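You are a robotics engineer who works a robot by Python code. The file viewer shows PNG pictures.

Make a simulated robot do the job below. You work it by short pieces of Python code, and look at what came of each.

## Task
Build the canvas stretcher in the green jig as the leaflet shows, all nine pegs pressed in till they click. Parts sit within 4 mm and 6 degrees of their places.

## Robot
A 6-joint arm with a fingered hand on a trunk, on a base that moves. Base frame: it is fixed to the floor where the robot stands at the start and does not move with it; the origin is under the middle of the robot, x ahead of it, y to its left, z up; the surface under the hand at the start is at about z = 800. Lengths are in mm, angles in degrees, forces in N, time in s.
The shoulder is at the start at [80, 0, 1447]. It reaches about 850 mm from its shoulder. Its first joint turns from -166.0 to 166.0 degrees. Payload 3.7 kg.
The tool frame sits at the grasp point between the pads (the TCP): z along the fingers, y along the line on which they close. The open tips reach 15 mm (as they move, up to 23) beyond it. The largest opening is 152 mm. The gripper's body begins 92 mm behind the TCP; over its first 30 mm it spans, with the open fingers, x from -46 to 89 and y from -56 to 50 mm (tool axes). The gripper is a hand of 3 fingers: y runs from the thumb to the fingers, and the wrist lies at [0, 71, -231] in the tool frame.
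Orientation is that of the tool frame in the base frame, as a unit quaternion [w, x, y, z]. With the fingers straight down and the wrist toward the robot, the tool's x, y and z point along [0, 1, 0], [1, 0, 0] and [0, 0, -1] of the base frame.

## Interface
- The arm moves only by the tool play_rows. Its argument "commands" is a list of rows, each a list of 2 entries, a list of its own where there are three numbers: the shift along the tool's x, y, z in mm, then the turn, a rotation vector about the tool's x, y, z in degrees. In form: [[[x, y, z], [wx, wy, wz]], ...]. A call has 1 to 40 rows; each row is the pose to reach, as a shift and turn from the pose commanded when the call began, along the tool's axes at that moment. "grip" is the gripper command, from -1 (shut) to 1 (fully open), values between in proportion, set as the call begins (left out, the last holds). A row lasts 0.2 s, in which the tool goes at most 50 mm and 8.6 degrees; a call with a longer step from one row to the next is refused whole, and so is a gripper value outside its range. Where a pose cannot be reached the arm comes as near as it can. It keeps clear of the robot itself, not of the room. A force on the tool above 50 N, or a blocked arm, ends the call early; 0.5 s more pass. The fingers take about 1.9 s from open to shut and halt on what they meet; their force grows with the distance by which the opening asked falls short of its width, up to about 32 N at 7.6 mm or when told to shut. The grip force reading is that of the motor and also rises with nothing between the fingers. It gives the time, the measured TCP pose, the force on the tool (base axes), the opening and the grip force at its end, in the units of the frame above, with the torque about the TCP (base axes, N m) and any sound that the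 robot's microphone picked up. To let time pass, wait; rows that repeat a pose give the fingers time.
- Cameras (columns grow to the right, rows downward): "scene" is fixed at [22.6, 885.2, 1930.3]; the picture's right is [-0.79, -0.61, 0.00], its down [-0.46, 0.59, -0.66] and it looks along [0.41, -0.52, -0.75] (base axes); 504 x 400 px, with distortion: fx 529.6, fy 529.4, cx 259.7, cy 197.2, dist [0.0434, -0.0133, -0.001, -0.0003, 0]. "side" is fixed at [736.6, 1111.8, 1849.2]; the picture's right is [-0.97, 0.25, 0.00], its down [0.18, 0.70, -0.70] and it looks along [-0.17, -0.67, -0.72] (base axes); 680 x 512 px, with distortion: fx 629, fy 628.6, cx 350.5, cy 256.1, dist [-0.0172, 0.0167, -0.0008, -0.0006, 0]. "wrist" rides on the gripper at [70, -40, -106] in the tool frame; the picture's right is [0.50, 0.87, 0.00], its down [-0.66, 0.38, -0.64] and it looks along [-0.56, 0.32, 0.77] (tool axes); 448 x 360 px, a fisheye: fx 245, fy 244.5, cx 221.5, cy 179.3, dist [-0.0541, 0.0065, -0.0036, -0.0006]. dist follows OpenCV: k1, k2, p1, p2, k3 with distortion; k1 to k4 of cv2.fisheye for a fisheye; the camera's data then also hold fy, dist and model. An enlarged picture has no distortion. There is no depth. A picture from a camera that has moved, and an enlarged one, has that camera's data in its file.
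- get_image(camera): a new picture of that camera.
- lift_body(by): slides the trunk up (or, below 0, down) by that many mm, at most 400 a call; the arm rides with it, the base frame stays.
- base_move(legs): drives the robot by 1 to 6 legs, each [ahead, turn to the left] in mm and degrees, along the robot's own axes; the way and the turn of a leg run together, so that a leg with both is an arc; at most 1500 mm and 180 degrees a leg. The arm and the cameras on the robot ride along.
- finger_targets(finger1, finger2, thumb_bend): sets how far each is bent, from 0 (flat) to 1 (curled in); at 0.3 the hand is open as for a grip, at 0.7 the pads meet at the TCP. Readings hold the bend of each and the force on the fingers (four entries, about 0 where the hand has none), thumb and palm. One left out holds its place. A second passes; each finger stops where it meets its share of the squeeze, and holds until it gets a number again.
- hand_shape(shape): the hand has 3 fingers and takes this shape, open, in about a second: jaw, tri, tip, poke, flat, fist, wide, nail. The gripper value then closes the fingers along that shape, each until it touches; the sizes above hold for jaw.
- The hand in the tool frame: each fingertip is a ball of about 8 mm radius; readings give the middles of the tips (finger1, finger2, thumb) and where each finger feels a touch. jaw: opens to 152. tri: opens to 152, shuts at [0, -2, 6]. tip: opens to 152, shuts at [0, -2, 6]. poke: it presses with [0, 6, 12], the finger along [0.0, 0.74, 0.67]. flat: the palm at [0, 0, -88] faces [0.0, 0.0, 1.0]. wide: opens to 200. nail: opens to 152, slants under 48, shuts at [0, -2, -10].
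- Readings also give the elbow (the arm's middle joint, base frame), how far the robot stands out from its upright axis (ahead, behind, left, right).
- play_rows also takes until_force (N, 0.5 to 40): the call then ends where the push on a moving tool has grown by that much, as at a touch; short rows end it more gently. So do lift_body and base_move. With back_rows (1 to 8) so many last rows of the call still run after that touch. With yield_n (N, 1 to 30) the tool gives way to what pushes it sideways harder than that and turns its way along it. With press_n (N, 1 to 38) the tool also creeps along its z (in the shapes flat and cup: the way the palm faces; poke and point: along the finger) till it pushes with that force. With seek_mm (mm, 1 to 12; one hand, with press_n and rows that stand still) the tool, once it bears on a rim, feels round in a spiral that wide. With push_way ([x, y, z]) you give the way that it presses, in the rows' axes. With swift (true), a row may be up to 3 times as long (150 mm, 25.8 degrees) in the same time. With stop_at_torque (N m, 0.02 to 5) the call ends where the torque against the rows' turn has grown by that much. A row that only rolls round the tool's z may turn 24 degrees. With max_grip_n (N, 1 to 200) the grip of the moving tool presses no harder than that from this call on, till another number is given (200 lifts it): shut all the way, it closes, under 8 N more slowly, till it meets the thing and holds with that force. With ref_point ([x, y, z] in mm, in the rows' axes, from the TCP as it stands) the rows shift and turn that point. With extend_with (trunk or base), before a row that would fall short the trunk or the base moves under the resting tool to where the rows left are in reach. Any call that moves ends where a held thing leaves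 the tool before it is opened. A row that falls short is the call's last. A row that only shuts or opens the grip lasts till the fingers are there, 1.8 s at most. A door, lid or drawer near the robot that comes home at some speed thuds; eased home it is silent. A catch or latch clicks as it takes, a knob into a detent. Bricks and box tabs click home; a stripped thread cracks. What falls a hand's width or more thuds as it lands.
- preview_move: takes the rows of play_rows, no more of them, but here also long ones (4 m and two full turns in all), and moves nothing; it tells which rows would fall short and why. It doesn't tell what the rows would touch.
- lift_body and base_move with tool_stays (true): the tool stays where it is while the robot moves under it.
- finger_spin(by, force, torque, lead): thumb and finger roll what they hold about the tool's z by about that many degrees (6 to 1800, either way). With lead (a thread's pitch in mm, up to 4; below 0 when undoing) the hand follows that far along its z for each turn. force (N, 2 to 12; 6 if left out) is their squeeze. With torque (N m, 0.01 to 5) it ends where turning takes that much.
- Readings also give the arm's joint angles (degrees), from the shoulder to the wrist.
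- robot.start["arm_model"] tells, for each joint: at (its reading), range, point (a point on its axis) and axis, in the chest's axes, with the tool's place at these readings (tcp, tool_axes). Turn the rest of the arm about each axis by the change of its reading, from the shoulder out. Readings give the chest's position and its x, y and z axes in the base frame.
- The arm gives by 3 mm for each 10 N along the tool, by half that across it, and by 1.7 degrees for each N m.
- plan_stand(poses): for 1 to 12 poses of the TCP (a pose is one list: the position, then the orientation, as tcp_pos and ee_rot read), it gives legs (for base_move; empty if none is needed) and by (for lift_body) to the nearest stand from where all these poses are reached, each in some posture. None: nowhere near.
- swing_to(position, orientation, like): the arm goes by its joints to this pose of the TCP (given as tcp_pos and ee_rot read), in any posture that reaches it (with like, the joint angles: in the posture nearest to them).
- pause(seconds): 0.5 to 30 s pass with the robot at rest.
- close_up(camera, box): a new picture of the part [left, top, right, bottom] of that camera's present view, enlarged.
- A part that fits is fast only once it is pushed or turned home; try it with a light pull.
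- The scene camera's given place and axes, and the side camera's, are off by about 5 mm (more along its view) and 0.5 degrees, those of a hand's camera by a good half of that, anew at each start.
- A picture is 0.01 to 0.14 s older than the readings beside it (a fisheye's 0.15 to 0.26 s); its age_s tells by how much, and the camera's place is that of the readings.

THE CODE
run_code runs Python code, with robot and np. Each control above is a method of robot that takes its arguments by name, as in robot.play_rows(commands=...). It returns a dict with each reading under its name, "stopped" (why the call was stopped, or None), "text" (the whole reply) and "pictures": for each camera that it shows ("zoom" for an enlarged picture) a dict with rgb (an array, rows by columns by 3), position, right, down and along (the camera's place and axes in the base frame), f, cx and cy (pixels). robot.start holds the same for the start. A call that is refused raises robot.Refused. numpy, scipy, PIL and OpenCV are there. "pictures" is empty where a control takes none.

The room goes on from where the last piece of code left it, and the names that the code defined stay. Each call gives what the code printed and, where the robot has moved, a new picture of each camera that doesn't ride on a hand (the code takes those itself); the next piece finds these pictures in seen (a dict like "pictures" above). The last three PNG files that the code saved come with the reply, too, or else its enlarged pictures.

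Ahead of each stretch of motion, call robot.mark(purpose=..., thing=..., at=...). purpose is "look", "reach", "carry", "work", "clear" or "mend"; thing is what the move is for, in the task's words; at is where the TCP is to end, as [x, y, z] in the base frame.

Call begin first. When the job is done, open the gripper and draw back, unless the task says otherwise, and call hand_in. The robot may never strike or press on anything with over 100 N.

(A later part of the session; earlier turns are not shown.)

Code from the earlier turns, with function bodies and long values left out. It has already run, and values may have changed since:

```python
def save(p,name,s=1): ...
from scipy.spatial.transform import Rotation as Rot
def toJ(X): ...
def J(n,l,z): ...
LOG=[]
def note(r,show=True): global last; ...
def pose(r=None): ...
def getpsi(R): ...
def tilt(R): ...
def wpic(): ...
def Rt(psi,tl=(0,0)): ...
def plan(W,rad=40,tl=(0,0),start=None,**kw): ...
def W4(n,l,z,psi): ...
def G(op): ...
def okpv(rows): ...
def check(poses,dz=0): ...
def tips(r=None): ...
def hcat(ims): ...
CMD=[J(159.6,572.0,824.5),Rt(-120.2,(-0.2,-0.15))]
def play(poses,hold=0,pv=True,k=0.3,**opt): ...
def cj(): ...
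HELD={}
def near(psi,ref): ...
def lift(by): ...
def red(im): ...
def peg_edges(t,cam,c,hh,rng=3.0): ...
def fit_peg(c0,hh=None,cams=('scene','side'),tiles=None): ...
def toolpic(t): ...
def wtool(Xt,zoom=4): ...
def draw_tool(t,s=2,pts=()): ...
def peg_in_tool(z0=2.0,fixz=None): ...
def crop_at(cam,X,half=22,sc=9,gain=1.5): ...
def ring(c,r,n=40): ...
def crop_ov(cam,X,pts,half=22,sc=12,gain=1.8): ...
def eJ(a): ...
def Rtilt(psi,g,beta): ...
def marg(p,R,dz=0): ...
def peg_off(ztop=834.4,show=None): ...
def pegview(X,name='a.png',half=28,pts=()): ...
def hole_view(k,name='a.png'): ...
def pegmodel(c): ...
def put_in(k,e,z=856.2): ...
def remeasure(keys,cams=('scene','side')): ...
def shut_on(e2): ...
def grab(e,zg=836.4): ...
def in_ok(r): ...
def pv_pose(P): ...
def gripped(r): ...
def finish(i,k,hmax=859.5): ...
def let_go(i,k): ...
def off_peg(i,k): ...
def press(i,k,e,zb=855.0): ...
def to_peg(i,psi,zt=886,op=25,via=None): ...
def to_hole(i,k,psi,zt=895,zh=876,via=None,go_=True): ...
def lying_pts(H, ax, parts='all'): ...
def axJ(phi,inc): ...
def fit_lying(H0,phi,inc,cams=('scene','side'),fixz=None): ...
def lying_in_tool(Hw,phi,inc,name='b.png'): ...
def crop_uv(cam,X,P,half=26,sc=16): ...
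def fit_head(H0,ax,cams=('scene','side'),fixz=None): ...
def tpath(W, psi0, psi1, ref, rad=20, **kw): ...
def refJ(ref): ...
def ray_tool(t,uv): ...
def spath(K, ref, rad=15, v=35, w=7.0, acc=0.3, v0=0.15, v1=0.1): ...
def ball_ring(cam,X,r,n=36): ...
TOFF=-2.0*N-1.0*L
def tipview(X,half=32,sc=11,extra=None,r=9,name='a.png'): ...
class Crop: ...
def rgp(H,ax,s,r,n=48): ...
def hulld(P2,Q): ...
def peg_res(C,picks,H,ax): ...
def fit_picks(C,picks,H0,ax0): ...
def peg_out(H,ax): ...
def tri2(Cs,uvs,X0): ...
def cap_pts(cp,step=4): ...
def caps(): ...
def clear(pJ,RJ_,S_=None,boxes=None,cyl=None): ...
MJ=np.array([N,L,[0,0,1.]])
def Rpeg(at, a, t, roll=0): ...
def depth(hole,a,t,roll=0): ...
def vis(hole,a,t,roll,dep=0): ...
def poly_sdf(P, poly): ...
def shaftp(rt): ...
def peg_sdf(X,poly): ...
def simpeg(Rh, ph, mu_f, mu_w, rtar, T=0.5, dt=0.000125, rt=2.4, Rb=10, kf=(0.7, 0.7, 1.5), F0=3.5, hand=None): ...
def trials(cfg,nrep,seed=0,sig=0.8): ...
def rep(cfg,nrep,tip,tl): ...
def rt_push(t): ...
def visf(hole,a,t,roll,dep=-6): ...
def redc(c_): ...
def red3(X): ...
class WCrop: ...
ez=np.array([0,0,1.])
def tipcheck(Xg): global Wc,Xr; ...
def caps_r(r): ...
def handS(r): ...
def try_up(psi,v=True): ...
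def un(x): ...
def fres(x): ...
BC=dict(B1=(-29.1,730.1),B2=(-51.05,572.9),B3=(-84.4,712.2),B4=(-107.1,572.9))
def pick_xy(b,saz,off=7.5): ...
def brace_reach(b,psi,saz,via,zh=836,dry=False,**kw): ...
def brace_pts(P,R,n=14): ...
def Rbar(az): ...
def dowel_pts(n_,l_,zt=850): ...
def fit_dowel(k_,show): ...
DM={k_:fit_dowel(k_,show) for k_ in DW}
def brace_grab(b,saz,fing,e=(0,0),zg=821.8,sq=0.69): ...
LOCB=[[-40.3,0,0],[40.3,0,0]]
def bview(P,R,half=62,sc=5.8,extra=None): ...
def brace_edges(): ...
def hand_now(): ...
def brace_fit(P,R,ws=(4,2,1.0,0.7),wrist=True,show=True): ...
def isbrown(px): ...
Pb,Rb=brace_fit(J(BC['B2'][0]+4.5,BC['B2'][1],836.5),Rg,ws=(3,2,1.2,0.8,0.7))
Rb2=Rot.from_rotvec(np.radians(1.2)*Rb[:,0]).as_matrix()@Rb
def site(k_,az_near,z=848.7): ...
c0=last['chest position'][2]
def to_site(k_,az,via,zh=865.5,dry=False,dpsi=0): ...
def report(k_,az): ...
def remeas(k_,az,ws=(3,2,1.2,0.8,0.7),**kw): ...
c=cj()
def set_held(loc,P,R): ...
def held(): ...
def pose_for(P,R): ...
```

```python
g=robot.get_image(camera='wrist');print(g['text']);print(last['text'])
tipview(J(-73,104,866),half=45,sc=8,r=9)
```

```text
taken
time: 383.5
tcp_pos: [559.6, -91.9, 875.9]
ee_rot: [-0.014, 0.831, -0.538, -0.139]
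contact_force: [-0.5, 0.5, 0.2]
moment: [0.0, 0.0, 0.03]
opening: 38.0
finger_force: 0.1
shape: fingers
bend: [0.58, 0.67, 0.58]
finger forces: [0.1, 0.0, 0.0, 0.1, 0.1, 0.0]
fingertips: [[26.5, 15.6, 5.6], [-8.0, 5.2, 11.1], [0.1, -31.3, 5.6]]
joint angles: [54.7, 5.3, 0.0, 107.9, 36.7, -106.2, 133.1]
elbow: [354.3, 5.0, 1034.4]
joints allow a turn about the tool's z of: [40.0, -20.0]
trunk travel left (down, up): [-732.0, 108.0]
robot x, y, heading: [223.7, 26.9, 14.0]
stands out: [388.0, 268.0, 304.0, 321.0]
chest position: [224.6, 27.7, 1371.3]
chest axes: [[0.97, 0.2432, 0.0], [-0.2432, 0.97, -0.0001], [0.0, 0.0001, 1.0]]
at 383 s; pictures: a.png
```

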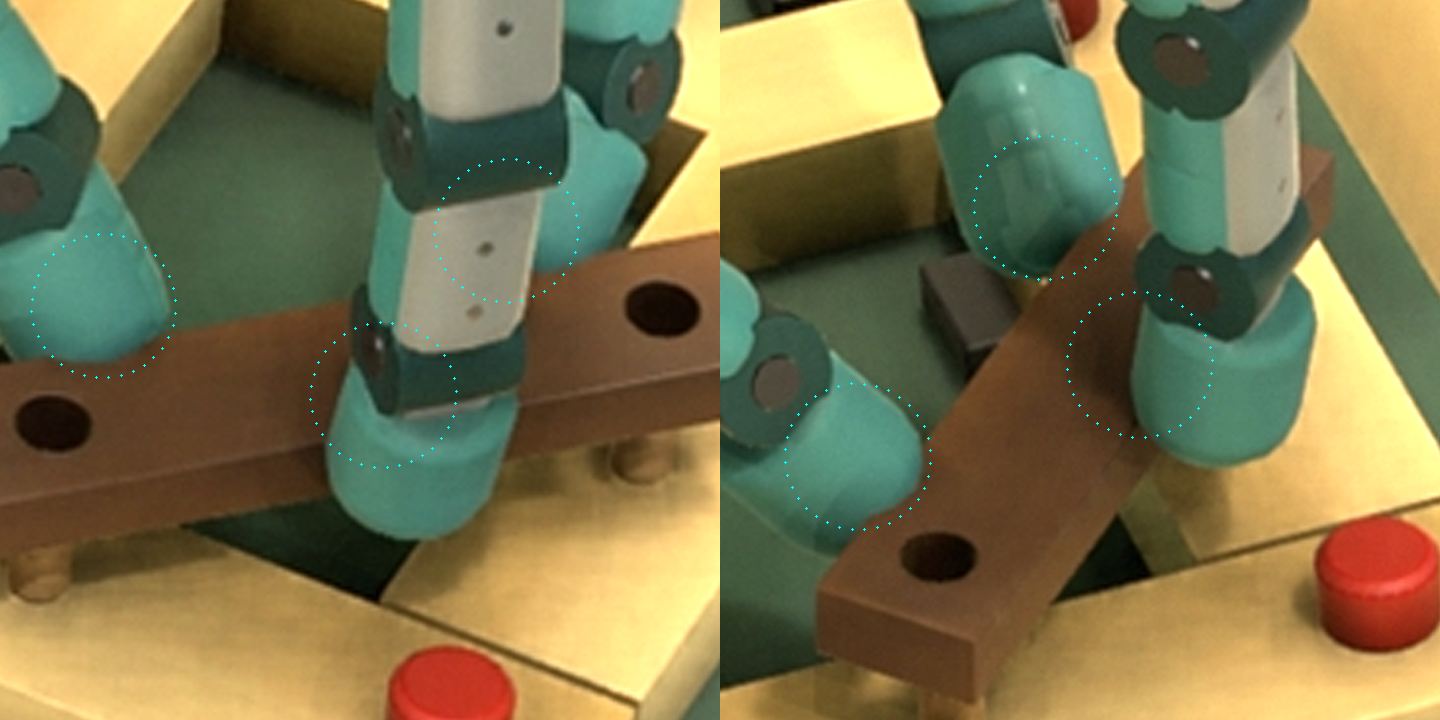

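```python
r=note(robot.pause(seconds=0.5));print(r['fingertips'],r['text'][-200:])
save(hcat([Crop(c_,J(-73,104,848),70,5,1.6).im for c_ in ('scene','side')]),'a.png')
save(wpic(),'b.png',2.2)
```

```text
t 384.0 J [-67.83 102.91 875.9 ] psi -163.70 tilt [11.5  11.04] F [0.4, -0.6, 0.1] M [-0.06, -0.01, -0.01] open 37.1 grip 0.1 [0.1, 0.1, 0.0, 0.0, 0.1, 0.1] chest 1371.3 q [54.7, 5.3, 0.0, 108.0, 36.6, -106.1, 133.1] STOP None {'mean force': [-0.31, 0.1, 0.01]}
[[26.5, 15.6, 5.6], [-3.6, 1.8, 10.1], [0.1, -31.3, 5.6]]  108.0]
robot x, y, heading: [223.7, 26.9, 14.0]
stands out: [388.0, 268.0, 304.0, 321.0]
chest position: [224.6, 27.6, 1371.3]
chest axes: [[0.97, 0.2432, 0.0], [-0.2432, 0.97, 0.0], [0.0, 0.0, 1.0]]
at 384 s; pictures: scene, side, a.png, b.png
```

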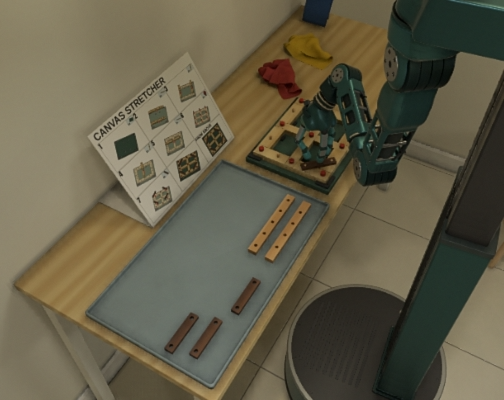

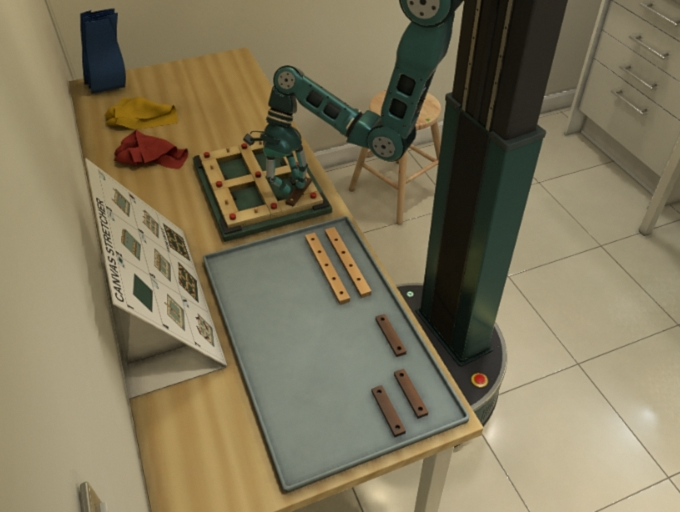

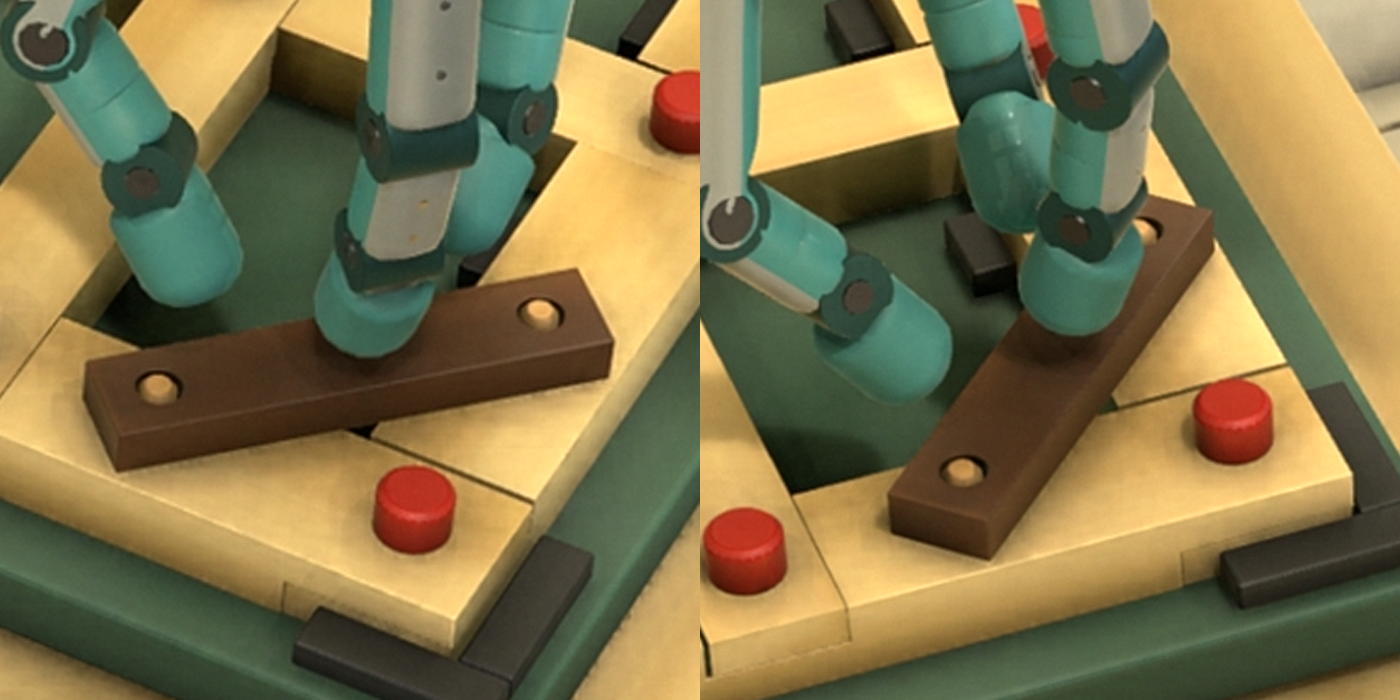

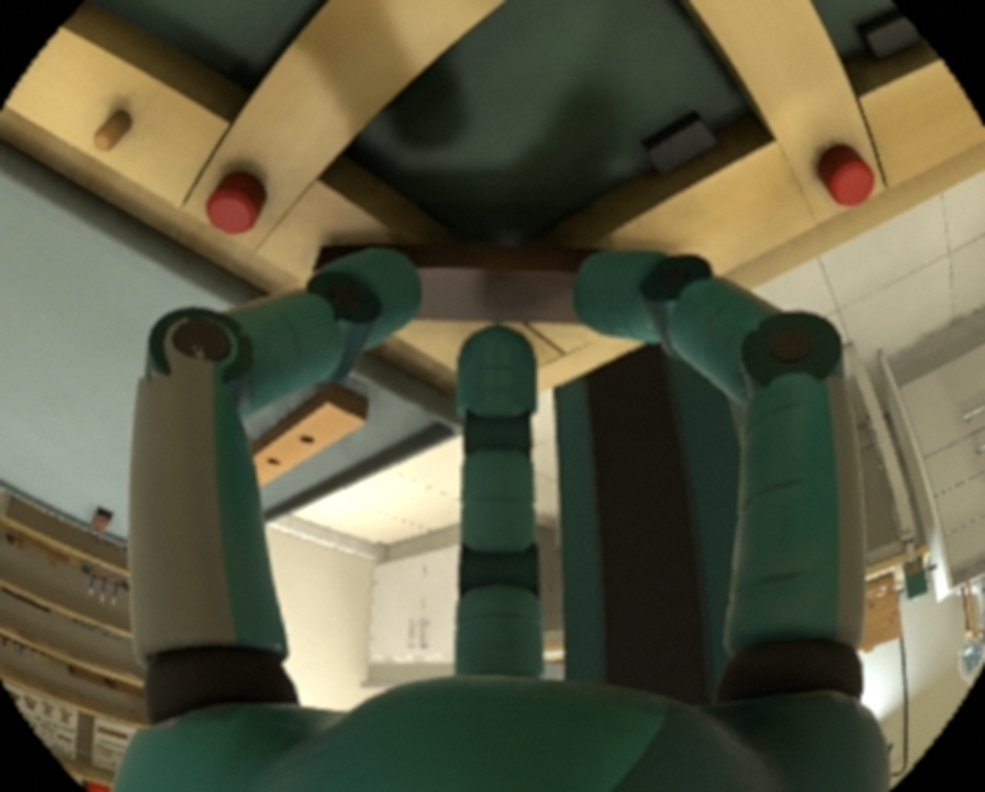

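```python
P_,R_=brace_fit(*site('NL',45),wrist=False)
for r_ in LOG:
    if r_['time']<62:
        p_,Rr_=pose(r_);print(r_['time'],toJ(p_).round(1).tolist(),round(getpsi(Rr_)),r_['shape'],np.array(r_['finger forces'])[[0,1,4]],r_['finger_force'],r_['opening'],r_['contact_force'],r_['fingertips'])
for r_ in LOG:
    if r_['time'] in (65.3,69.9,88.2,92.5,104.5,109.0,125.8,131.6,137.8) or 280<r_['time']<304: print(r_['time'],toJ(pose(r_)[0]).round(1).tolist(),r_['shape'],np.array(r_['finger forces'])[[0,1,4]],r_['opening'],r_['fingertips'],r_.get('touch'))
```

```text
1, 5.3], [0.2, -44.1, 5.8]]
9.1 [161.4, 588.5, 876.2] -120 jaw [0. 0. 0.] 0.1 71.7 [0.0, 0.6, 0.0] [[38.6, 22.4, 6.0], [-38.0, 22.1, 5.3], [0.2, -44.1, 5.8]]
11.9 [159.8, 579.6, 822.7] -120 jaw [0.  0.2 0.1] 0.0 66.8 [0.4, 0.1, 0.5] [[34.8, 20.5, 5.7], [-34.6, 20.1, 6.5], [-0.2, -41.3, 5.8]]
12.8 [160.0, 579.7, 822.9] -120 jaw [0.5 1.4 1.2] 0.0 50.9 [-0.2, -0.6, 0.3] [[29.1, 15.7, 6.7], [-28.6, 17.6, 6.0], [-0.8, -33.1, 5.8]]
13.4 [160.0, 579.7, 822.9] -120 jaw [0.  1.3 1.8] 0.0 44.2 [0.7, -1.4, 0.4] [[28.4, 16.9, 6.2], [-31.4, 18.1, 5.9], [0.6, -26.7, 6.9]]
14.0 [159.9, 579.7, 822.8] -120 jaw [0.1 5.7 5.9] 31.8 38.4 [-0.7, -0.2, 0.1] [[26.5, 15.8, 4.6], [-32.8, 19.1, 6.1], [-0.3, -20.4, 6.2]]
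15.0 [159.9, 579.7, 822.7] -120 jaw [22.8 36.8 27. ] 32.5 35.4 [0.0, -0.1, -0.3] [[7.2, 3.5, -4.1], [-36.7, 21.0, 7.1], [-0.5, -5.0, -1.8]]
16.1 [159.0, 578.3, 823.2] -120 fingers [0.1 1.4 0. ] 0.6 45.6 [0.2, -0.4, 0.6] [[33.1, 18.6, -1.3], [-37.0, 21.1, 8.8], [-0.4, -32.1, 1.4]]
17.5 [160.9, 572.2, 824.7] -120 jaw [0.  0.2 0.1] 0.1 65.0 [-0.8, -0.1, -0.2] [[35.1, 19.3, 7.0], [-34.8, 19.8, 5.5], [-0.1, -40.0, 6.5]]
18.6 [159.3, 571.9, 824.8] -120 fingers [3.6 7.  2.4] 5.9 56.8 [-1.1, 0.3, 0.8] [[37.0, 20.8, 6.3], [-23.7, 13.2, 9.4], [-0.5, -40.6, 6.0]]
20.3 [159.7, 572.0, 873.7] -120 fingers [3.1 5.6 2.7] 5.9 57.1 [0.2, 0.8, -0.5] [[37.0, 20.8, 6.3], [-24.3, 14.2, 9.9], [-0.5, -40.6, 6.0]]
24.8 [106.7, -57.1, 854.4] -120 fingers [3.  5.6 2.6] 5.3 57.1 [0.0, 0.7, -1.8] [[37.0, 20.8, 6.3], [-24.3, 14.2, 9.9], [-0.5, -40.6, 6.0]]
25.6 [107.1, -54.4, 849.6] -121 fingers [2.8 5.4 2.6] 5.3 57.1 [-0.6, -0.5, -0.6] [[37.0, 20.8, 6.3], [-24.3, 14.2, 9.9], [-0.5, -40.6, 6.0]]
26.1 [106.8, -54.6, 846.5] -120 fingers [2.9 5.5 2.6] 5.6 57.1 [0.3, -0.3, -1.1] [[37.0, 20.8, 6.3], [-24.3, 14.2, 9.9], [-0.5, -40.6, 6.0]]
28.0 [105.7, -55.9, 841.3] -120 fingers [3.8 6.3 4.2] 7.0 57.2 [2.1, -0.5, 0.4] [[37.0, 20.8, 6.3], [-24.3, 14.2, 9.9], [-0.5, -40.6, 6.0]]
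29.5 [105.5, -56.0, 839.2] -120 jaw [0.  0.1 0.2] 0.1 75.8 [0.0, 0.6, -0.6] [[41.9, 24.2, 6.6], [-38.3, 22.4, 5.9], [-0.5, -45.9, 5.5]]
31.6 [105.5, -56.8, 977.6] -120 jaw [0.1 0.1 0. ] 0.1 70.5 [0.7, 1.8, 0.3] [[35.9, 21.6, 6.3], [-38.3, 22.4, 5.9], [0.5, -42.7, 6.0]]
33.5 [105.0, -56.5, 877.9] -120 jaw [0.1 0.  0. ] 0.0 70.6 [-0.3, -0.1, -0.7] [[35.9, 21.6, 6.3], [-38.3, 22.4, 5.9], [0.5, -42.7, 6.0]]
35.4 [114.8, 2.3, 842.6] -120 jaw [0.1 0.  0. ] 0.1 70.6 [0.0, 0.8, -0.6] [[35.9, 21.6, 6.3], [-38.3, 22.4, 5.9], [0.5, -42.7, 6.0]]
36.9 [105.6, 3.7, 840.6] -120 jaw [1.2 0.  1.3] 0.0 70.9 [2.7, -0.3, -0.2] [[38.2, 21.5, 6.1], [-38.3, 22.4, 5.9], [0.3, -43.6, 6.1]]
37.9 [111.0, 2.4, 840.2] -120 jaw [0. 0. 0.] 0.0 71.2 [0.1, 0.0, 0.5] [[38.2, 21.5, 6.1], [-38.3, 22.4, 5.9], [0.3, -43.6, 6.1]]
39.8 [110.9, 3.9, 943.0] -120 jaw [0.  0.1 0.1] 0.0 71.2 [0.4, 0.6, 0.5] [[38.2, 21.5, 6.1], [-38.3, 22.4, 5.9], [0.3, -43.6, 6.1]]
43.8 [32.2, 576.6, 843.4] -120 jaw [0.  0.  0.1] 0.0 64.5 [0.1, 0.3, -0.2] [[35.0, 20.1, 5.9], [-36.0, 20.2, 5.4], [-0.2, -39.6, 5.8]]
45.0 [32.1, 576.7, 823.7] -120 jaw [0. 0. 0.] 0.1 64.5 [0.7, 0.3, -0.4] [[35.0, 20.1, 5.9], [-36.0, 20.2, 5.4], [-0.2, -39.6, 5.8]]
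45.9 [30.4, 576.6, 825.1] -120 fingers [3.9 8.5 3.1] 7.5 57.2 [-0.5, 0.4, 2.7] [[36.0, 20.5, 5.7], [-23.5, 14.4, 9.6], [-0.4, -40.6, 6.2]]
50.8 [-94.7, -57.0, 851.8] -120 fingers [3.3 6.9 3.3] 6.5 57.0 [-0.9, 0.2, -0.1] [[36.0, 20.5, 5.7], [-23.5, 14.4, 9.6], [-0.4, -40.6, 6.2]]
51.7 [-98.3, -56.3, 846.8] -120 fingers [3.  6.6 4.5] 7.1 57.2 [1.0, -1.0, -0.6] [[36.0, 20.5, 5.7], [-22.5, 13.9, 10.0], [-0.4, -40.6, 6.2]]
52.4 [-98.4, -56.8, 848.0] -120 fingers [2.7 7.2 4.3] 6.6 57.2 [-0.1, -0.9, 1.1] [[36.0, 20.5, 5.7], [-22.5, 13.9, 10.0], [-0.4, -40.6, 6.2]]
54.2 [-96.7, -56.3, 842.9] -120 fingers [3.7 7.4 3.7] 7.9 57.3 [-0.8, -1.0, 3.1] [[36.0, 20.5, 5.7], [-23.5, 14.0, 10.1], [-0.4, -40.6, 6.2]]
55.3 [-98.3, -55.8, 840.5] -120 fingers [4.6 6.6 5.4] 8.3 57.8 [3.7, -1.1, -0.3] [[36.8, 20.7, 6.5], [-23.7, 12.9, 10.1], [0.3, -42.2, 4.9]]
56.4 [-94.2, -54.6, 841.9] -120 jaw [0. 0. 0.] 0.0 74.3 [0.1, 0.5, 0.3] [[43.0, 26.1, 7.7], [-32.1, 20.1, 7.6], [0.2, -48.3, 7.5]]
57.8 [-96.5, -55.6, 841.4] -120 jaw [1.  0.  0.7] 0.0 72.3 [1.8, 1.1, 0.6] [[39.1, 22.4, 6.9], [-38.8, 21.9, 5.6], [0.5, -44.9, 6.2]]
61.9 [23.7, 322.0, 850.4] -120 jaw [0.  0.1 0. ] 0.0 75.8 [-1.0, -1.0, 0.0] [[40.0, 22.9, 6.1], [-38.9, 22.8, 5.9], [0.5, -47.0, 6.0]]
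65.3 [27.2, 325.5, 826.0] fingers [3.8 8.8 3.9] 66.9 [[41.0, 23.2, 6.3], [-21.1, 12.3, 10.6], [0.5, -47.0, 6.0]] [[34.9, 26.8, 6.5], [-15.7, 8.8, 10.1], [-4.5, -44.9, 7.2]]
69.9 [-19.6, -135.5, 851.2] fingers [3.8 7.8 4. ] 66.7 [[41.0, 23.2, 6.3], [-21.1, 12.3, 10.6], [0.2, -46.7, 7.2]] [[35.9, 26.3, 6.1], [-15.3, 9.3, 10.1], [-4.3, -44.4, 6.5]]
88.2 [82.7, 365.3, 826.5] fingers [8.1 3.3 3.7] 48.4 [[21.3, 11.4, 9.7], [-41.1, 23.8, 6.3], [-0.2, -47.9, 5.8]] [[16.0, 8.3, 9.7], [-34.8, 26.8, 6.6], [6.5, -43.8, 6.0]]
92.5 [21.0, 134.8, 854.5] fingers [7.  3.4 3.6] 48.2 [[21.8, 12.0, 10.5], [-41.1, 23.8, 6.3], [-0.2, -47.9, 5.8]] [[16.1, 8.6, 10.0], [-35.2, 26.6, 7.4], [5.7, -44.0, 7.6]]
104.5 [153.9, 325.3, 825.8] fingers [3.9 8.2 3.8] 63.8 [[39.6, 23.0, 6.0], [-15.1, 9.4, 10.3], [-0.5, -44.8, 6.8]] [[34.1, 25.6, 6.2], [-9.6, 5.8, 10.1], [-4.6, -41.6, 7.6]]
109.0 [-20.1, -1.5, 856.9] fingers [4.1 7.9 3.8] 64.5 [[40.2, 23.0, 5.7], [-14.5, 7.9, 9.2], [0.1, -44.7, 6.5]] [[35.0, 26.3, 6.8], [-9.7, 5.6, 9.0], [-4.9, -41.9, 6.5]]
125.8 [91.1, 568.7, 824.6] fingers [3.9 8.3 3.8] 45.9 [[30.7, 17.3, 6.9], [-18.2, 11.3, 9.3], [-0.2, -35.5, 7.3]] [[24.9, 20.9, 5.6], [-14.5, 8.5, 9.9], [-5.3, -31.9, 7.3]]
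131.6 [6.2, -61.4, 862.4] fingers [3.8 7.4 3.8] 45.9 [[30.7, 17.3, 6.9], [-18.2, 11.3, 9.3], [-1.0, -34.9, 6.0]] [[24.7, 20.8, 6.5], [-13.3, 7.5, 8.8], [-5.0, -32.6, 6.2]]
137.8 [2.7, -63.3, 838.9] fingers [3.2 8.  3.7] 46.0 [[30.7, 17.3, 6.9], [-18.2, 11.3, 9.3], [-1.0, -34.9, 6.0]] [[25.4, 20.8, 5.7], [-14.8, 7.6, 9.9], [-5.2, -31.4, 6.1]]
280.6 [-99.5, 132.8, 864.6] jaw [0. 0. 0.] 0.1 [[6.2, 3.0, 5.7], [-5.3, 3.1, 6.9], [0.0, -5.5, 5.6]] None
281.7 [-100.3, 133.0, 880.5] jaw [0.1 0.  0. ] 0.1 [[5.1, 3.9, 6.1], [-5.3, 3.1, 6.9], [0.0, -5.5, 5.6]] None
283.2 [-84.1, 220.4, 841.1] jaw [0.  0.1 0. ] 16.0 [[14.5, 7.8, 6.2], [-14.3, 8.2, 5.4], [0.2, -15.4, 6.1]] None
284.6 [-85.6, 220.0, 833.5] jaw [0.3 0.  0. ] 16.0 [[14.5, 7.8, 6.2], [-14.3, 8.2, 5.4], [0.2, -15.4, 6.1]] None
286.2 [-84.9, 220.4, 835.2] jaw [4.1 2.7 0. ] 0.2 [[7.0, 4.3, 7.8], [-8.1, 4.2, 6.6], [0.7, -7.7, 7.0]] [[4.3, 4.3, 12.1], [-4.8, 1.5, 11.3], None]
287.7 [-59.7, 223.8, 835.7] jaw [ 0.  15.2  0. ] 0.1 [[6.7, 3.5, 5.8], [-8.1, 3.9, 4.7], [-0.4, -8.1, 6.0]] [None, [-5.6, 9.6, 10.7], None]
289.4 [-52.4, 217.4, 856.9] jaw [0.1 0.1 0.1] 0.0 [[6.7, 3.5, 5.8], [-7.7, 4.6, 5.7], [-0.4, -8.1, 6.0]] None
290.6 [-68.2, 219.7, 853.2] jaw [0.  0.1 0. ] 17.5 [[15.0, 8.0, 5.7], [-15.1, 7.3, 5.8], [-0.1, -17.2, 6.5]] None
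292.0 [-67.7, 219.1, 834.4] jaw [0.1 0.  0.1] 17.5 [[15.0, 8.0, 5.7], [-15.1, 7.3, 5.8], [-0.1, -17.2, 6.5]] None
293.5 [-67.8, 219.1, 834.3] jaw [3.3 2.9 2.6] 5.6 [[8.6, 6.1, 5.9], [-9.6, 6.1, 6.2], [-0.1, -10.4, 5.5]] [[3.2, 2.3, 6.5], [-4.0, 1.6, 5.8], [-0.6, -4.1, 6.6]]
296.4 [27.8, 265.4, 833.9] jaw [2.8 2.7 2.9] 5.9 [[8.6, 6.1, 5.9], [-9.6, 6.1, 6.2], [-0.1, -10.4, 5.5]] [[3.3, 2.4, 6.3], [-4.3, 2.3, 5.8], [-0.2, -2.8, 6.5]]
297.5 [27.3, 264.8, 827.9] jaw [2.8 2.6 3.1] 5.9 [[8.6, 6.1, 5.9], [-9.6, 6.1, 6.2], [-0.1, -10.4, 5.5]] [[2.6, 1.8, 5.7], [-3.8, 2.2, 5.6], [0.7, -3.7, 6.3]]
298.9 [27.3, 265.3, 827.9] jaw [3.1 0.  0. ] 19.1 [[14.6, 7.9, 6.4], [-15.1, 8.7, 5.5], [-0.1, -16.9, 6.5]] [[41.6, 30.1, -27.9], None, None]
301.3 [45.4, 277.8, 842.9] jaw [0.  0.  0.1] 19.6 [[15.6, 9.0, 6.1], [-15.1, 8.7, 5.5], [-0.1, -16.9, 6.5]] None
302.6 [50.4, 277.0, 824.3] jaw [0.1 0.  0.1] 34.0 [[21.8, 13.7, 5.9], [-21.5, 13.3, 5.7], [-0.1, -23.9, 6.8]] None
303.7 [50.6, 274.8, 821.3] jaw [0.1 0.1 0.1] 34.3 [[21.8, 13.7, 5.9], [-21.5, 13.3, 5.7], [-0.1, -23.9, 6.8]] None
at 384 s; pictures: a.png
```

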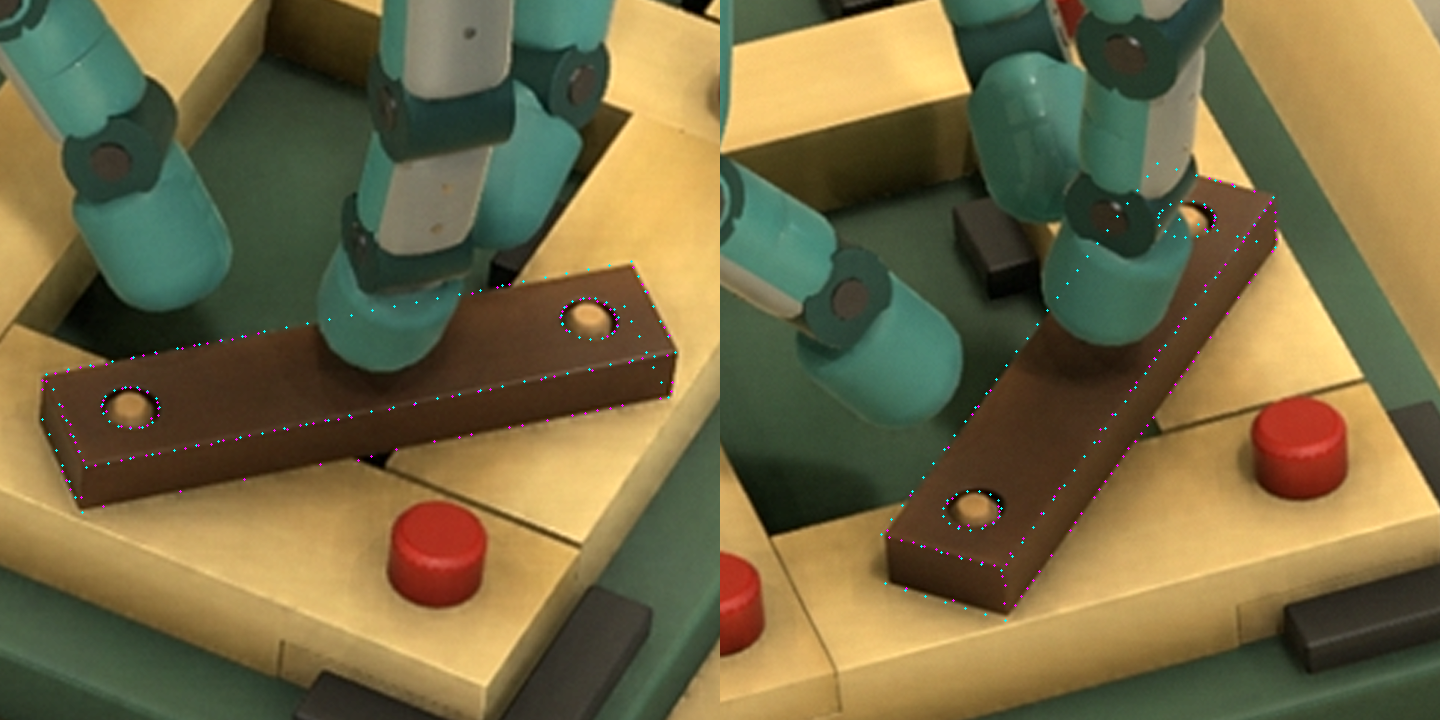

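```python
P_,R_=brace_fit(*site('NL',45),wrist=False,show=False);set_held(LOCB,P_,R_);report('NL',45)
c0=last['chest position'][2];hs=(1290,1325,1371,1410,1450)
def lean(psi,saz,deg): return Rot.from_rotvec(np.radians(deg)*np.cross(ez,eJ(saz+180))).as_matrix()@Rt(psi)
for psi in (-120,-117,-115): print('B4',psi,[[check([(J(-98,574,z),Rt(psi))],h-c0)[0] for z in (822,850,880)] for h in hs])
for k_,(n_,l_),psi,saz in (('FR',(79,-105),-165,135),('NR',(-68,-98),-195,-135),('FL',(79,108),-195,-135)):
    for dg in (0,5,9): print(k_,dg,[min(check([(J(n_,l_,z),lean(psi,saz,dg)) for z in (855,888)],h-c0)) for h in hs])
```

```text
brace [-73.22 104.07 847.97] az 44.49 pitch -0.87 roll -1.15 n [119, 106] med 0.15 hand [-70.  101.2 875.7]
holes (underside) minus dowels [[-0.53, 0.05, 837.58], [0.17, -0.87, 836.36]]
B4 -120 [[-3.0, -3.4, -3.9], [-2.5, -2.9, -3.3], [-1.7, -2.2, -2.7], [-1.0, -1.5, -2.1], [-0.0, -0.7, -1.4]]
B4 -117 [[0.2, -0.4, -1.2], [1.1, 0.4, -0.3], [2.3, 1.5, 0.8], [3.5, 2.6, 1.8], [5.1, 4.0, 2.9]]
B4 -115 [[2.4, 1.5, 0.6], [3.5, 2.6, 1.7], [5.0, 4.0, 3.1], [6.5, 5.4, 4.3], [8.5, 7.0, 5.8]]
FR 0 [22.6, 22.8, 12.2, 2.2, -99]
FR 5 [20.8, 14.1, 4.0, -99, -99]
FR 9 [13.4, 6.8, -99, -99, -99]
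NR 0 [17.4, 23.3, 31.2, 38.2, 35.7]
NR 5 [17.5, 23.7, 32.1, 39.4, 38.8]
NR 9 [17.8, 24.3, 33.0, 39.5, 40.5]
FL 0 [-0.2, 0.6, 1.8, 2.8, 4.1]
FL 5 [0.4, 0.6, 0.8, 0.9, 1.1]
FL 9 [0.7, 0.3, -0.3, -0.8, -1.5]
at 384 s; pictures: 2086_zoom.png, 2087_zoom.png
```

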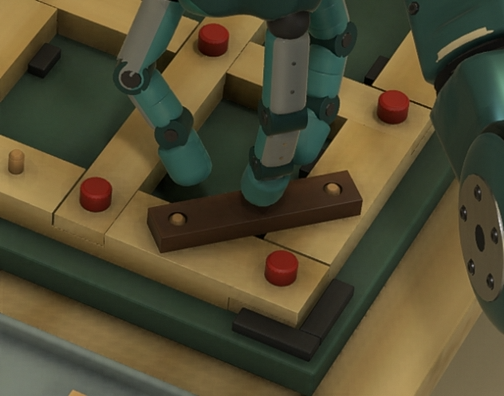

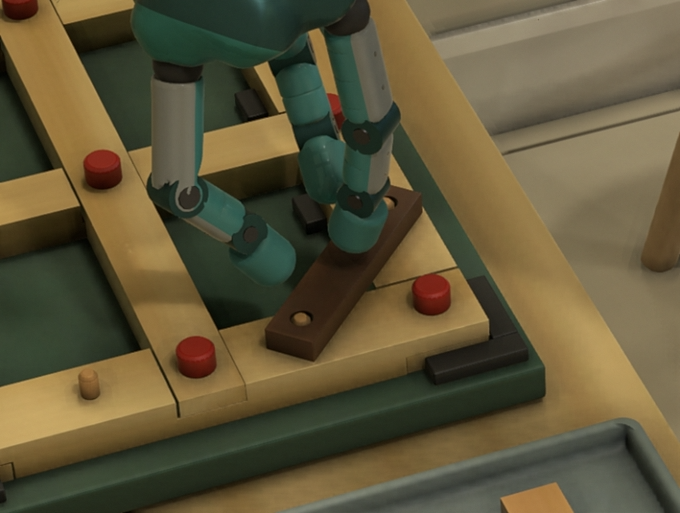

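```python
def brace_reach(b,psi,saz,via,zh=836,off=7.0,op=45,dry=False,drop=0):
    n_,l_=pick_xy(b,saz,off);W=[W4(*v_) for v_ in via]+([W4(n_,l_,872,psi)] if drop<30 else [])+[W4(n_,l_,zh+drop,psi)]
    rows,Pp=plan(W,35,(0,0),start=tuple(CMD));m=check(Pp);print(len(Pp),m)
    if dry: print(okpv(rows));return Pp
    robot.mark(purpose='reach',thing='brown brace',at=J(n_,l_,822.8).round(1).tolist())
    r=play(Pp,grip=G(op),max_grip_n=200,k=0.2)
    if drop: r=lift(-drop)
    print(r['fingertips'],toJ(tips()+TOFF).round(1).tolist())
    Wc=WCrop([0,0,15],2,2,1.3);save(Wc.ov((brace_pts(J(*BC[b],816.4),Rbar(90))-CMD[0]-TOFF)@CMD[1])[200:760],'b.png',1.4)
    return r
c=cj();print(c)
r=brace_reach('B4',-115.5,180,[(c[0]+15,c[1]+40,892,-158),(-10,340,890,-132)],drop=46)
```

```text
[ -68.12696301  101.54354021  875.56152732 -163.82843001]
15 [8.9, 8.8, 9.6, 12.0, 14.9, 18.0, 21.0, 24.4, 23.9, 19.2, 14.2, 9.3, 5.7, 3.5, 2.5]
t 387.4 J [-98.81 574.78 882.5 ] psi -115.58 tilt [0.03 0.11] F [-0.6, 0.8, -0.7] M [0.01, -0.01, 0.04] open 44.3 grip 0.0 [0.0, 0.1, 0.0, 0.0, 0.1, 0.1] chest 1371.3 q [-47.2, 1.2, 0.0, 114.3, 7.3, -76.3, 169.9] STOP None {"joints allow a turn about the tool's z of": [0.0, -80.0]}
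   err [-0.71  0.88  0.5 ]
t 388.5 J [-99.24 575.34 836.1 ] psi -115.58 tilt [0.18 0.19] F [-0.1, -0.4, -0.6] M [-0.01, 0.0, -0.01] open 44.3 grip 0.0 [0.1, 0.1, 0.0, 0.0, 0.0, 0.0] chest 1324.9 q [-47.1, 1.2, 0.0, 114.6, 7.4, -76.4, 169.9] STOP None {}
[[27.0, 14.2, 5.8], [-26.6, 14.8, 6.3], [0.1, -31.3, 5.6]] [[-83.0, 549.9, 830.2], [-131.6, 572.5, 829.9], [-87.7, 602.5, 830.5]]
at 388 s; pictures: scene, side, b.png
```

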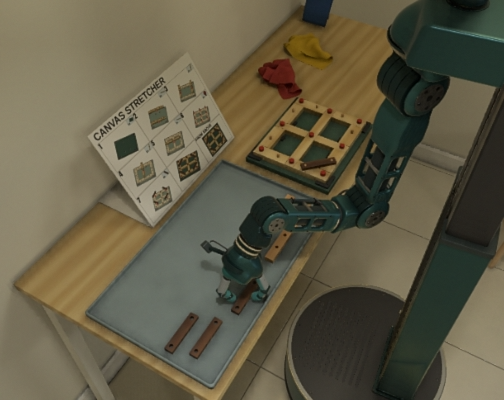

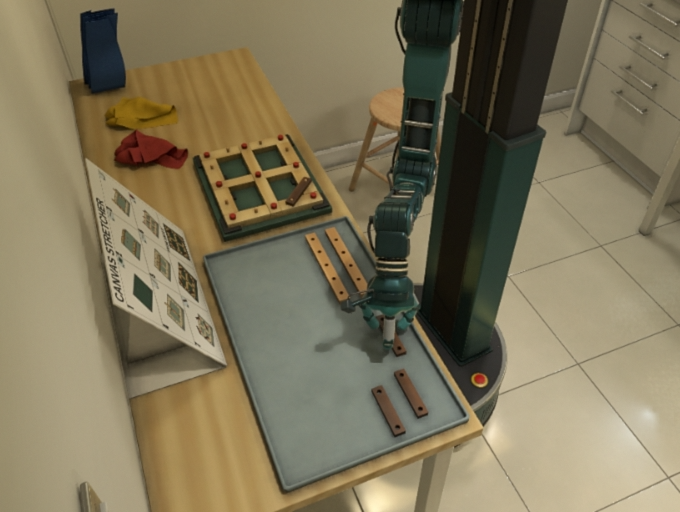

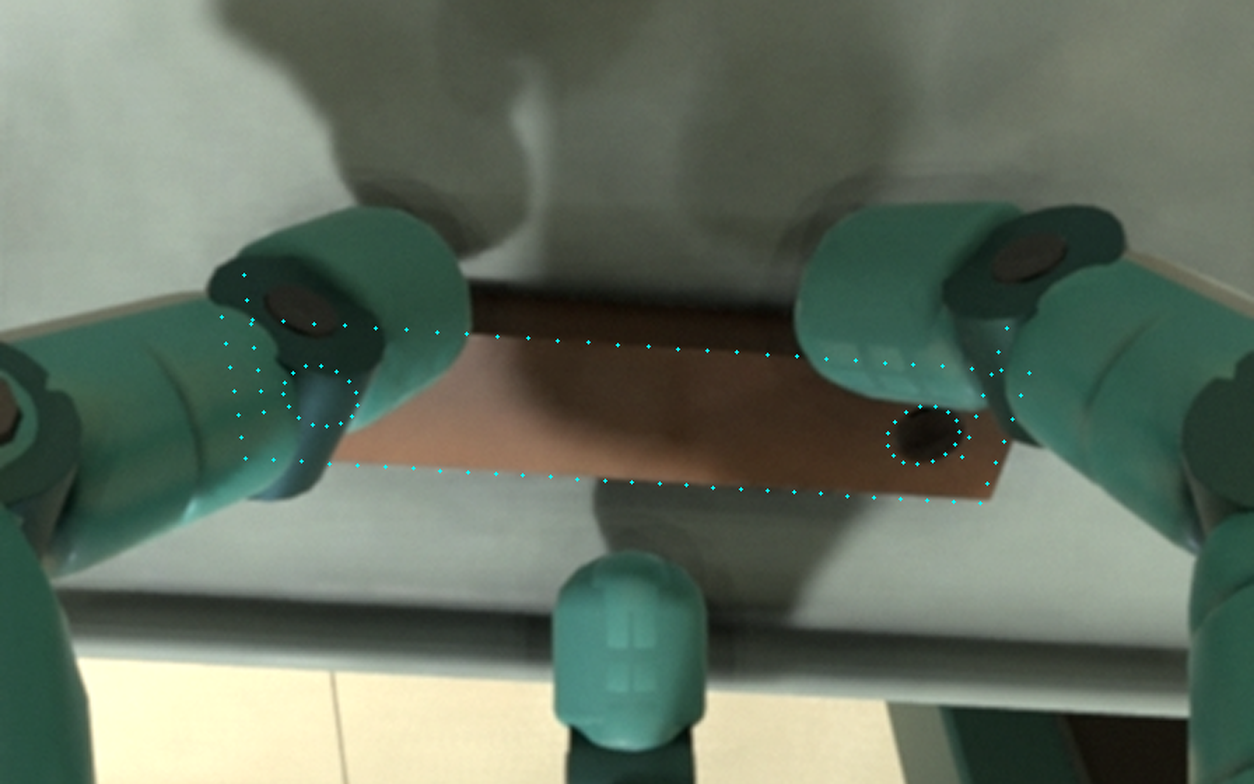

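```python
def brace_grab(fing,e=(0,0),zg=822.9,sq=0.662):
    c=cj();R=CMD[1].copy()
    Pp=[(J(c[0]+e[0]*f,c[1]+e[1]*f,z),R) for f,z in ((0.7,833),(1,829),(1,826),(1,824),(1,zg))]
    robot.mark(purpose='reach',thing='brown brace',at=Pp[-1][0].round(1).tolist())
    r=play(Pp,until_force=3,k=0)
    if r['tcp_pos'][2]>825 or max(r['finger forces'])>1.5: print('CHECK',r.get('touch'));return r
    r=note(robot.finger_targets(**{fing:sq}));print(r['bend'],r['fingertips'],r.get('touch'));return r
r=brace_grab('finger2',e=(1.0,-0.5))
Pb,Rb=brace_fit(J(BC['B4'][0]+5,BC['B4'][1],816.4),Rbar(94.5))
```

```text
t 389.9 J [-97.81 574.74 822.7 ] psi -115.58 tilt [0.07 0.22] F [0.1, -0.5, -0.4] M [0.01, 0.02, -0.02] open 44.3 grip 0.1 [0.0, 0.0, 0.0, 0.1, 0.0, 0.0] chest 1325.0 q [-46.9, 0.6, 0.0, 112.3, 7.7, -73.6, 169.3] STOP None {"joints allow a turn about the tool's z of": [0.0, -80.0]}
   err [-0.27  0.78 -0.2 ]
t 391.1 J [-97.48 574.89 823.  ] psi -115.58 tilt [-0.01  0.36] F [-0.1, 0.2, 1.2] M [-0.03, 0.02, 0.01] open 40.4 grip 10.9 [5.2, 11.5, 0.1, 0.0, 5.4, 0.1] chest 1324.9 q [-46.8, 0.6, 0.0, 112.3, 7.8, -73.7, 169.2] STOP None {'mean force': [-0.51, 0.01, 0.92], 'touch': [[22.3, 18.7, 5.6], [-10.3, 5.5, 7.5], [-5.6, -29.9, 6.0]]}
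[0.58, 0.65, 0.58] [[27.9, 16.3, 5.8], [-14.7, 9.4, 7.6], [0.5, -31.4, 6.4]] [[22.3, 18.7, 5.6], [-10.3, 5.5, 7.5], [-5.6, -29.9, 6.0]]
brace [-100.34  574.07  816.95] az 94.26 pitch -0.17 roll -1.46 n [69, 60, 49] med 0.08 hand [-98.  574.2 826.3]
at 391 s; pictures: scene, side, a.png, b.png
```

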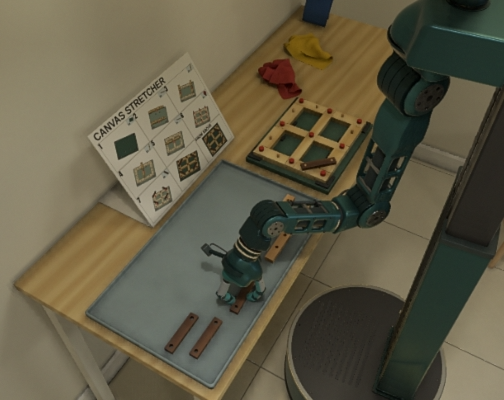

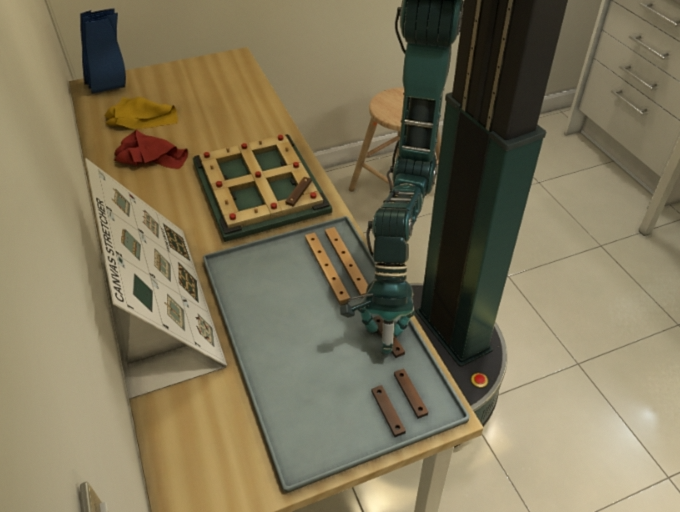

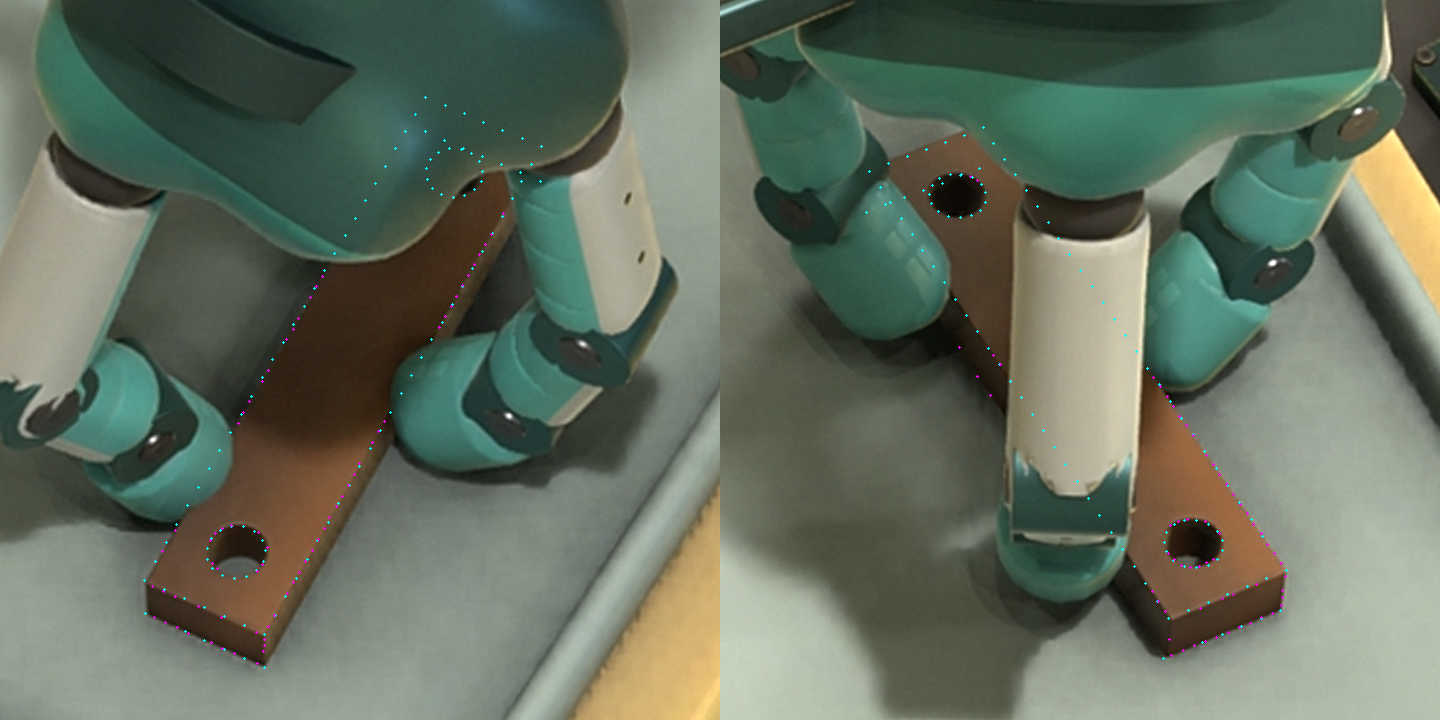

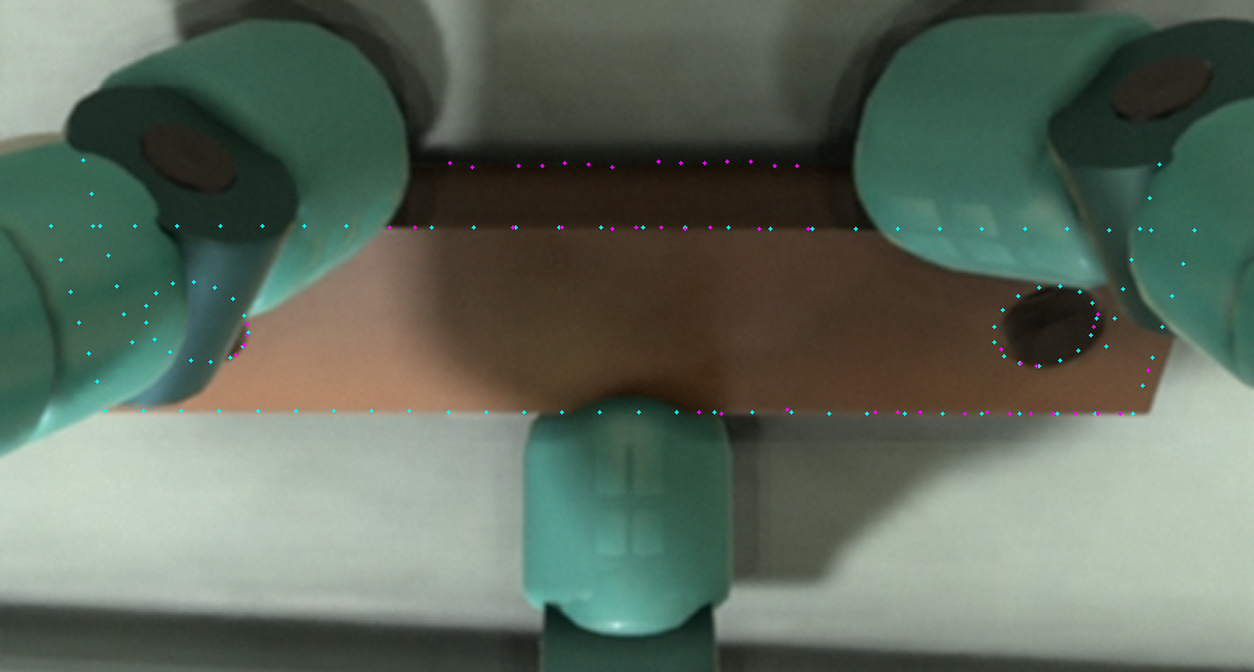

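```python
set_held(LOCB,Pb,Rb)
def brace_lift():
    c=cj();R=CMD[1].copy();Pp=[(J(c[0],c[1],z),R) for z in (825,830,839,847)]
    robot.mark(purpose='carry',thing='brown brace',at=Pp[-1][0].round(1).tolist())
    r=play(Pp,k=0);print(r['bend'],r['fingertips'],r.get('touch'))
    P,R=brace_fit(*held());set_held(LOCB,P,R);return P,R
Pb,Rb=brace_lift()
```

```text
t 392.2 J [-98.47 575.03 846.3 ] psi -115.58 tilt [0.07 0.22] F [0.0, 0.4, -0.1] M [0.0, -0.02, 0.0] open 40.3 grip 10.5 [5.0, 10.4, 0.0, 0.1, 5.2, 0.0] chest 1325.0 q [-46.9, 1.9, 0.0, 115.9, 7.5, -78.5, 170.0] STOP None {'touch': [[21.9, 18.7, 6.6], [-11.1, 6.3, 7.1], [-5.0, -29.2, 6.2]], "joints allow a turn about the tool's z of": [0.0, -80.0]}
   err [-0.93  1.08 -0.7 ]
[0.58, 0.65, 0.57] [[27.9, 16.3, 5.8], [-15.4, 9.0, 6.7], [0.5, -31.4, 6.4]] [[21.9, 18.7, 6.6], [-11.1, 6.3, 7.1], [-5.0, -29.2, 6.2]]
brace [-100.16  574.54  837.59] az 94.30 pitch -0.21 roll -0.80 n [78, 63, 59] med 0.09 hand [-96.7 574.6 848. ]
at 392 s; pictures: scene, side, a.png, b.png
```

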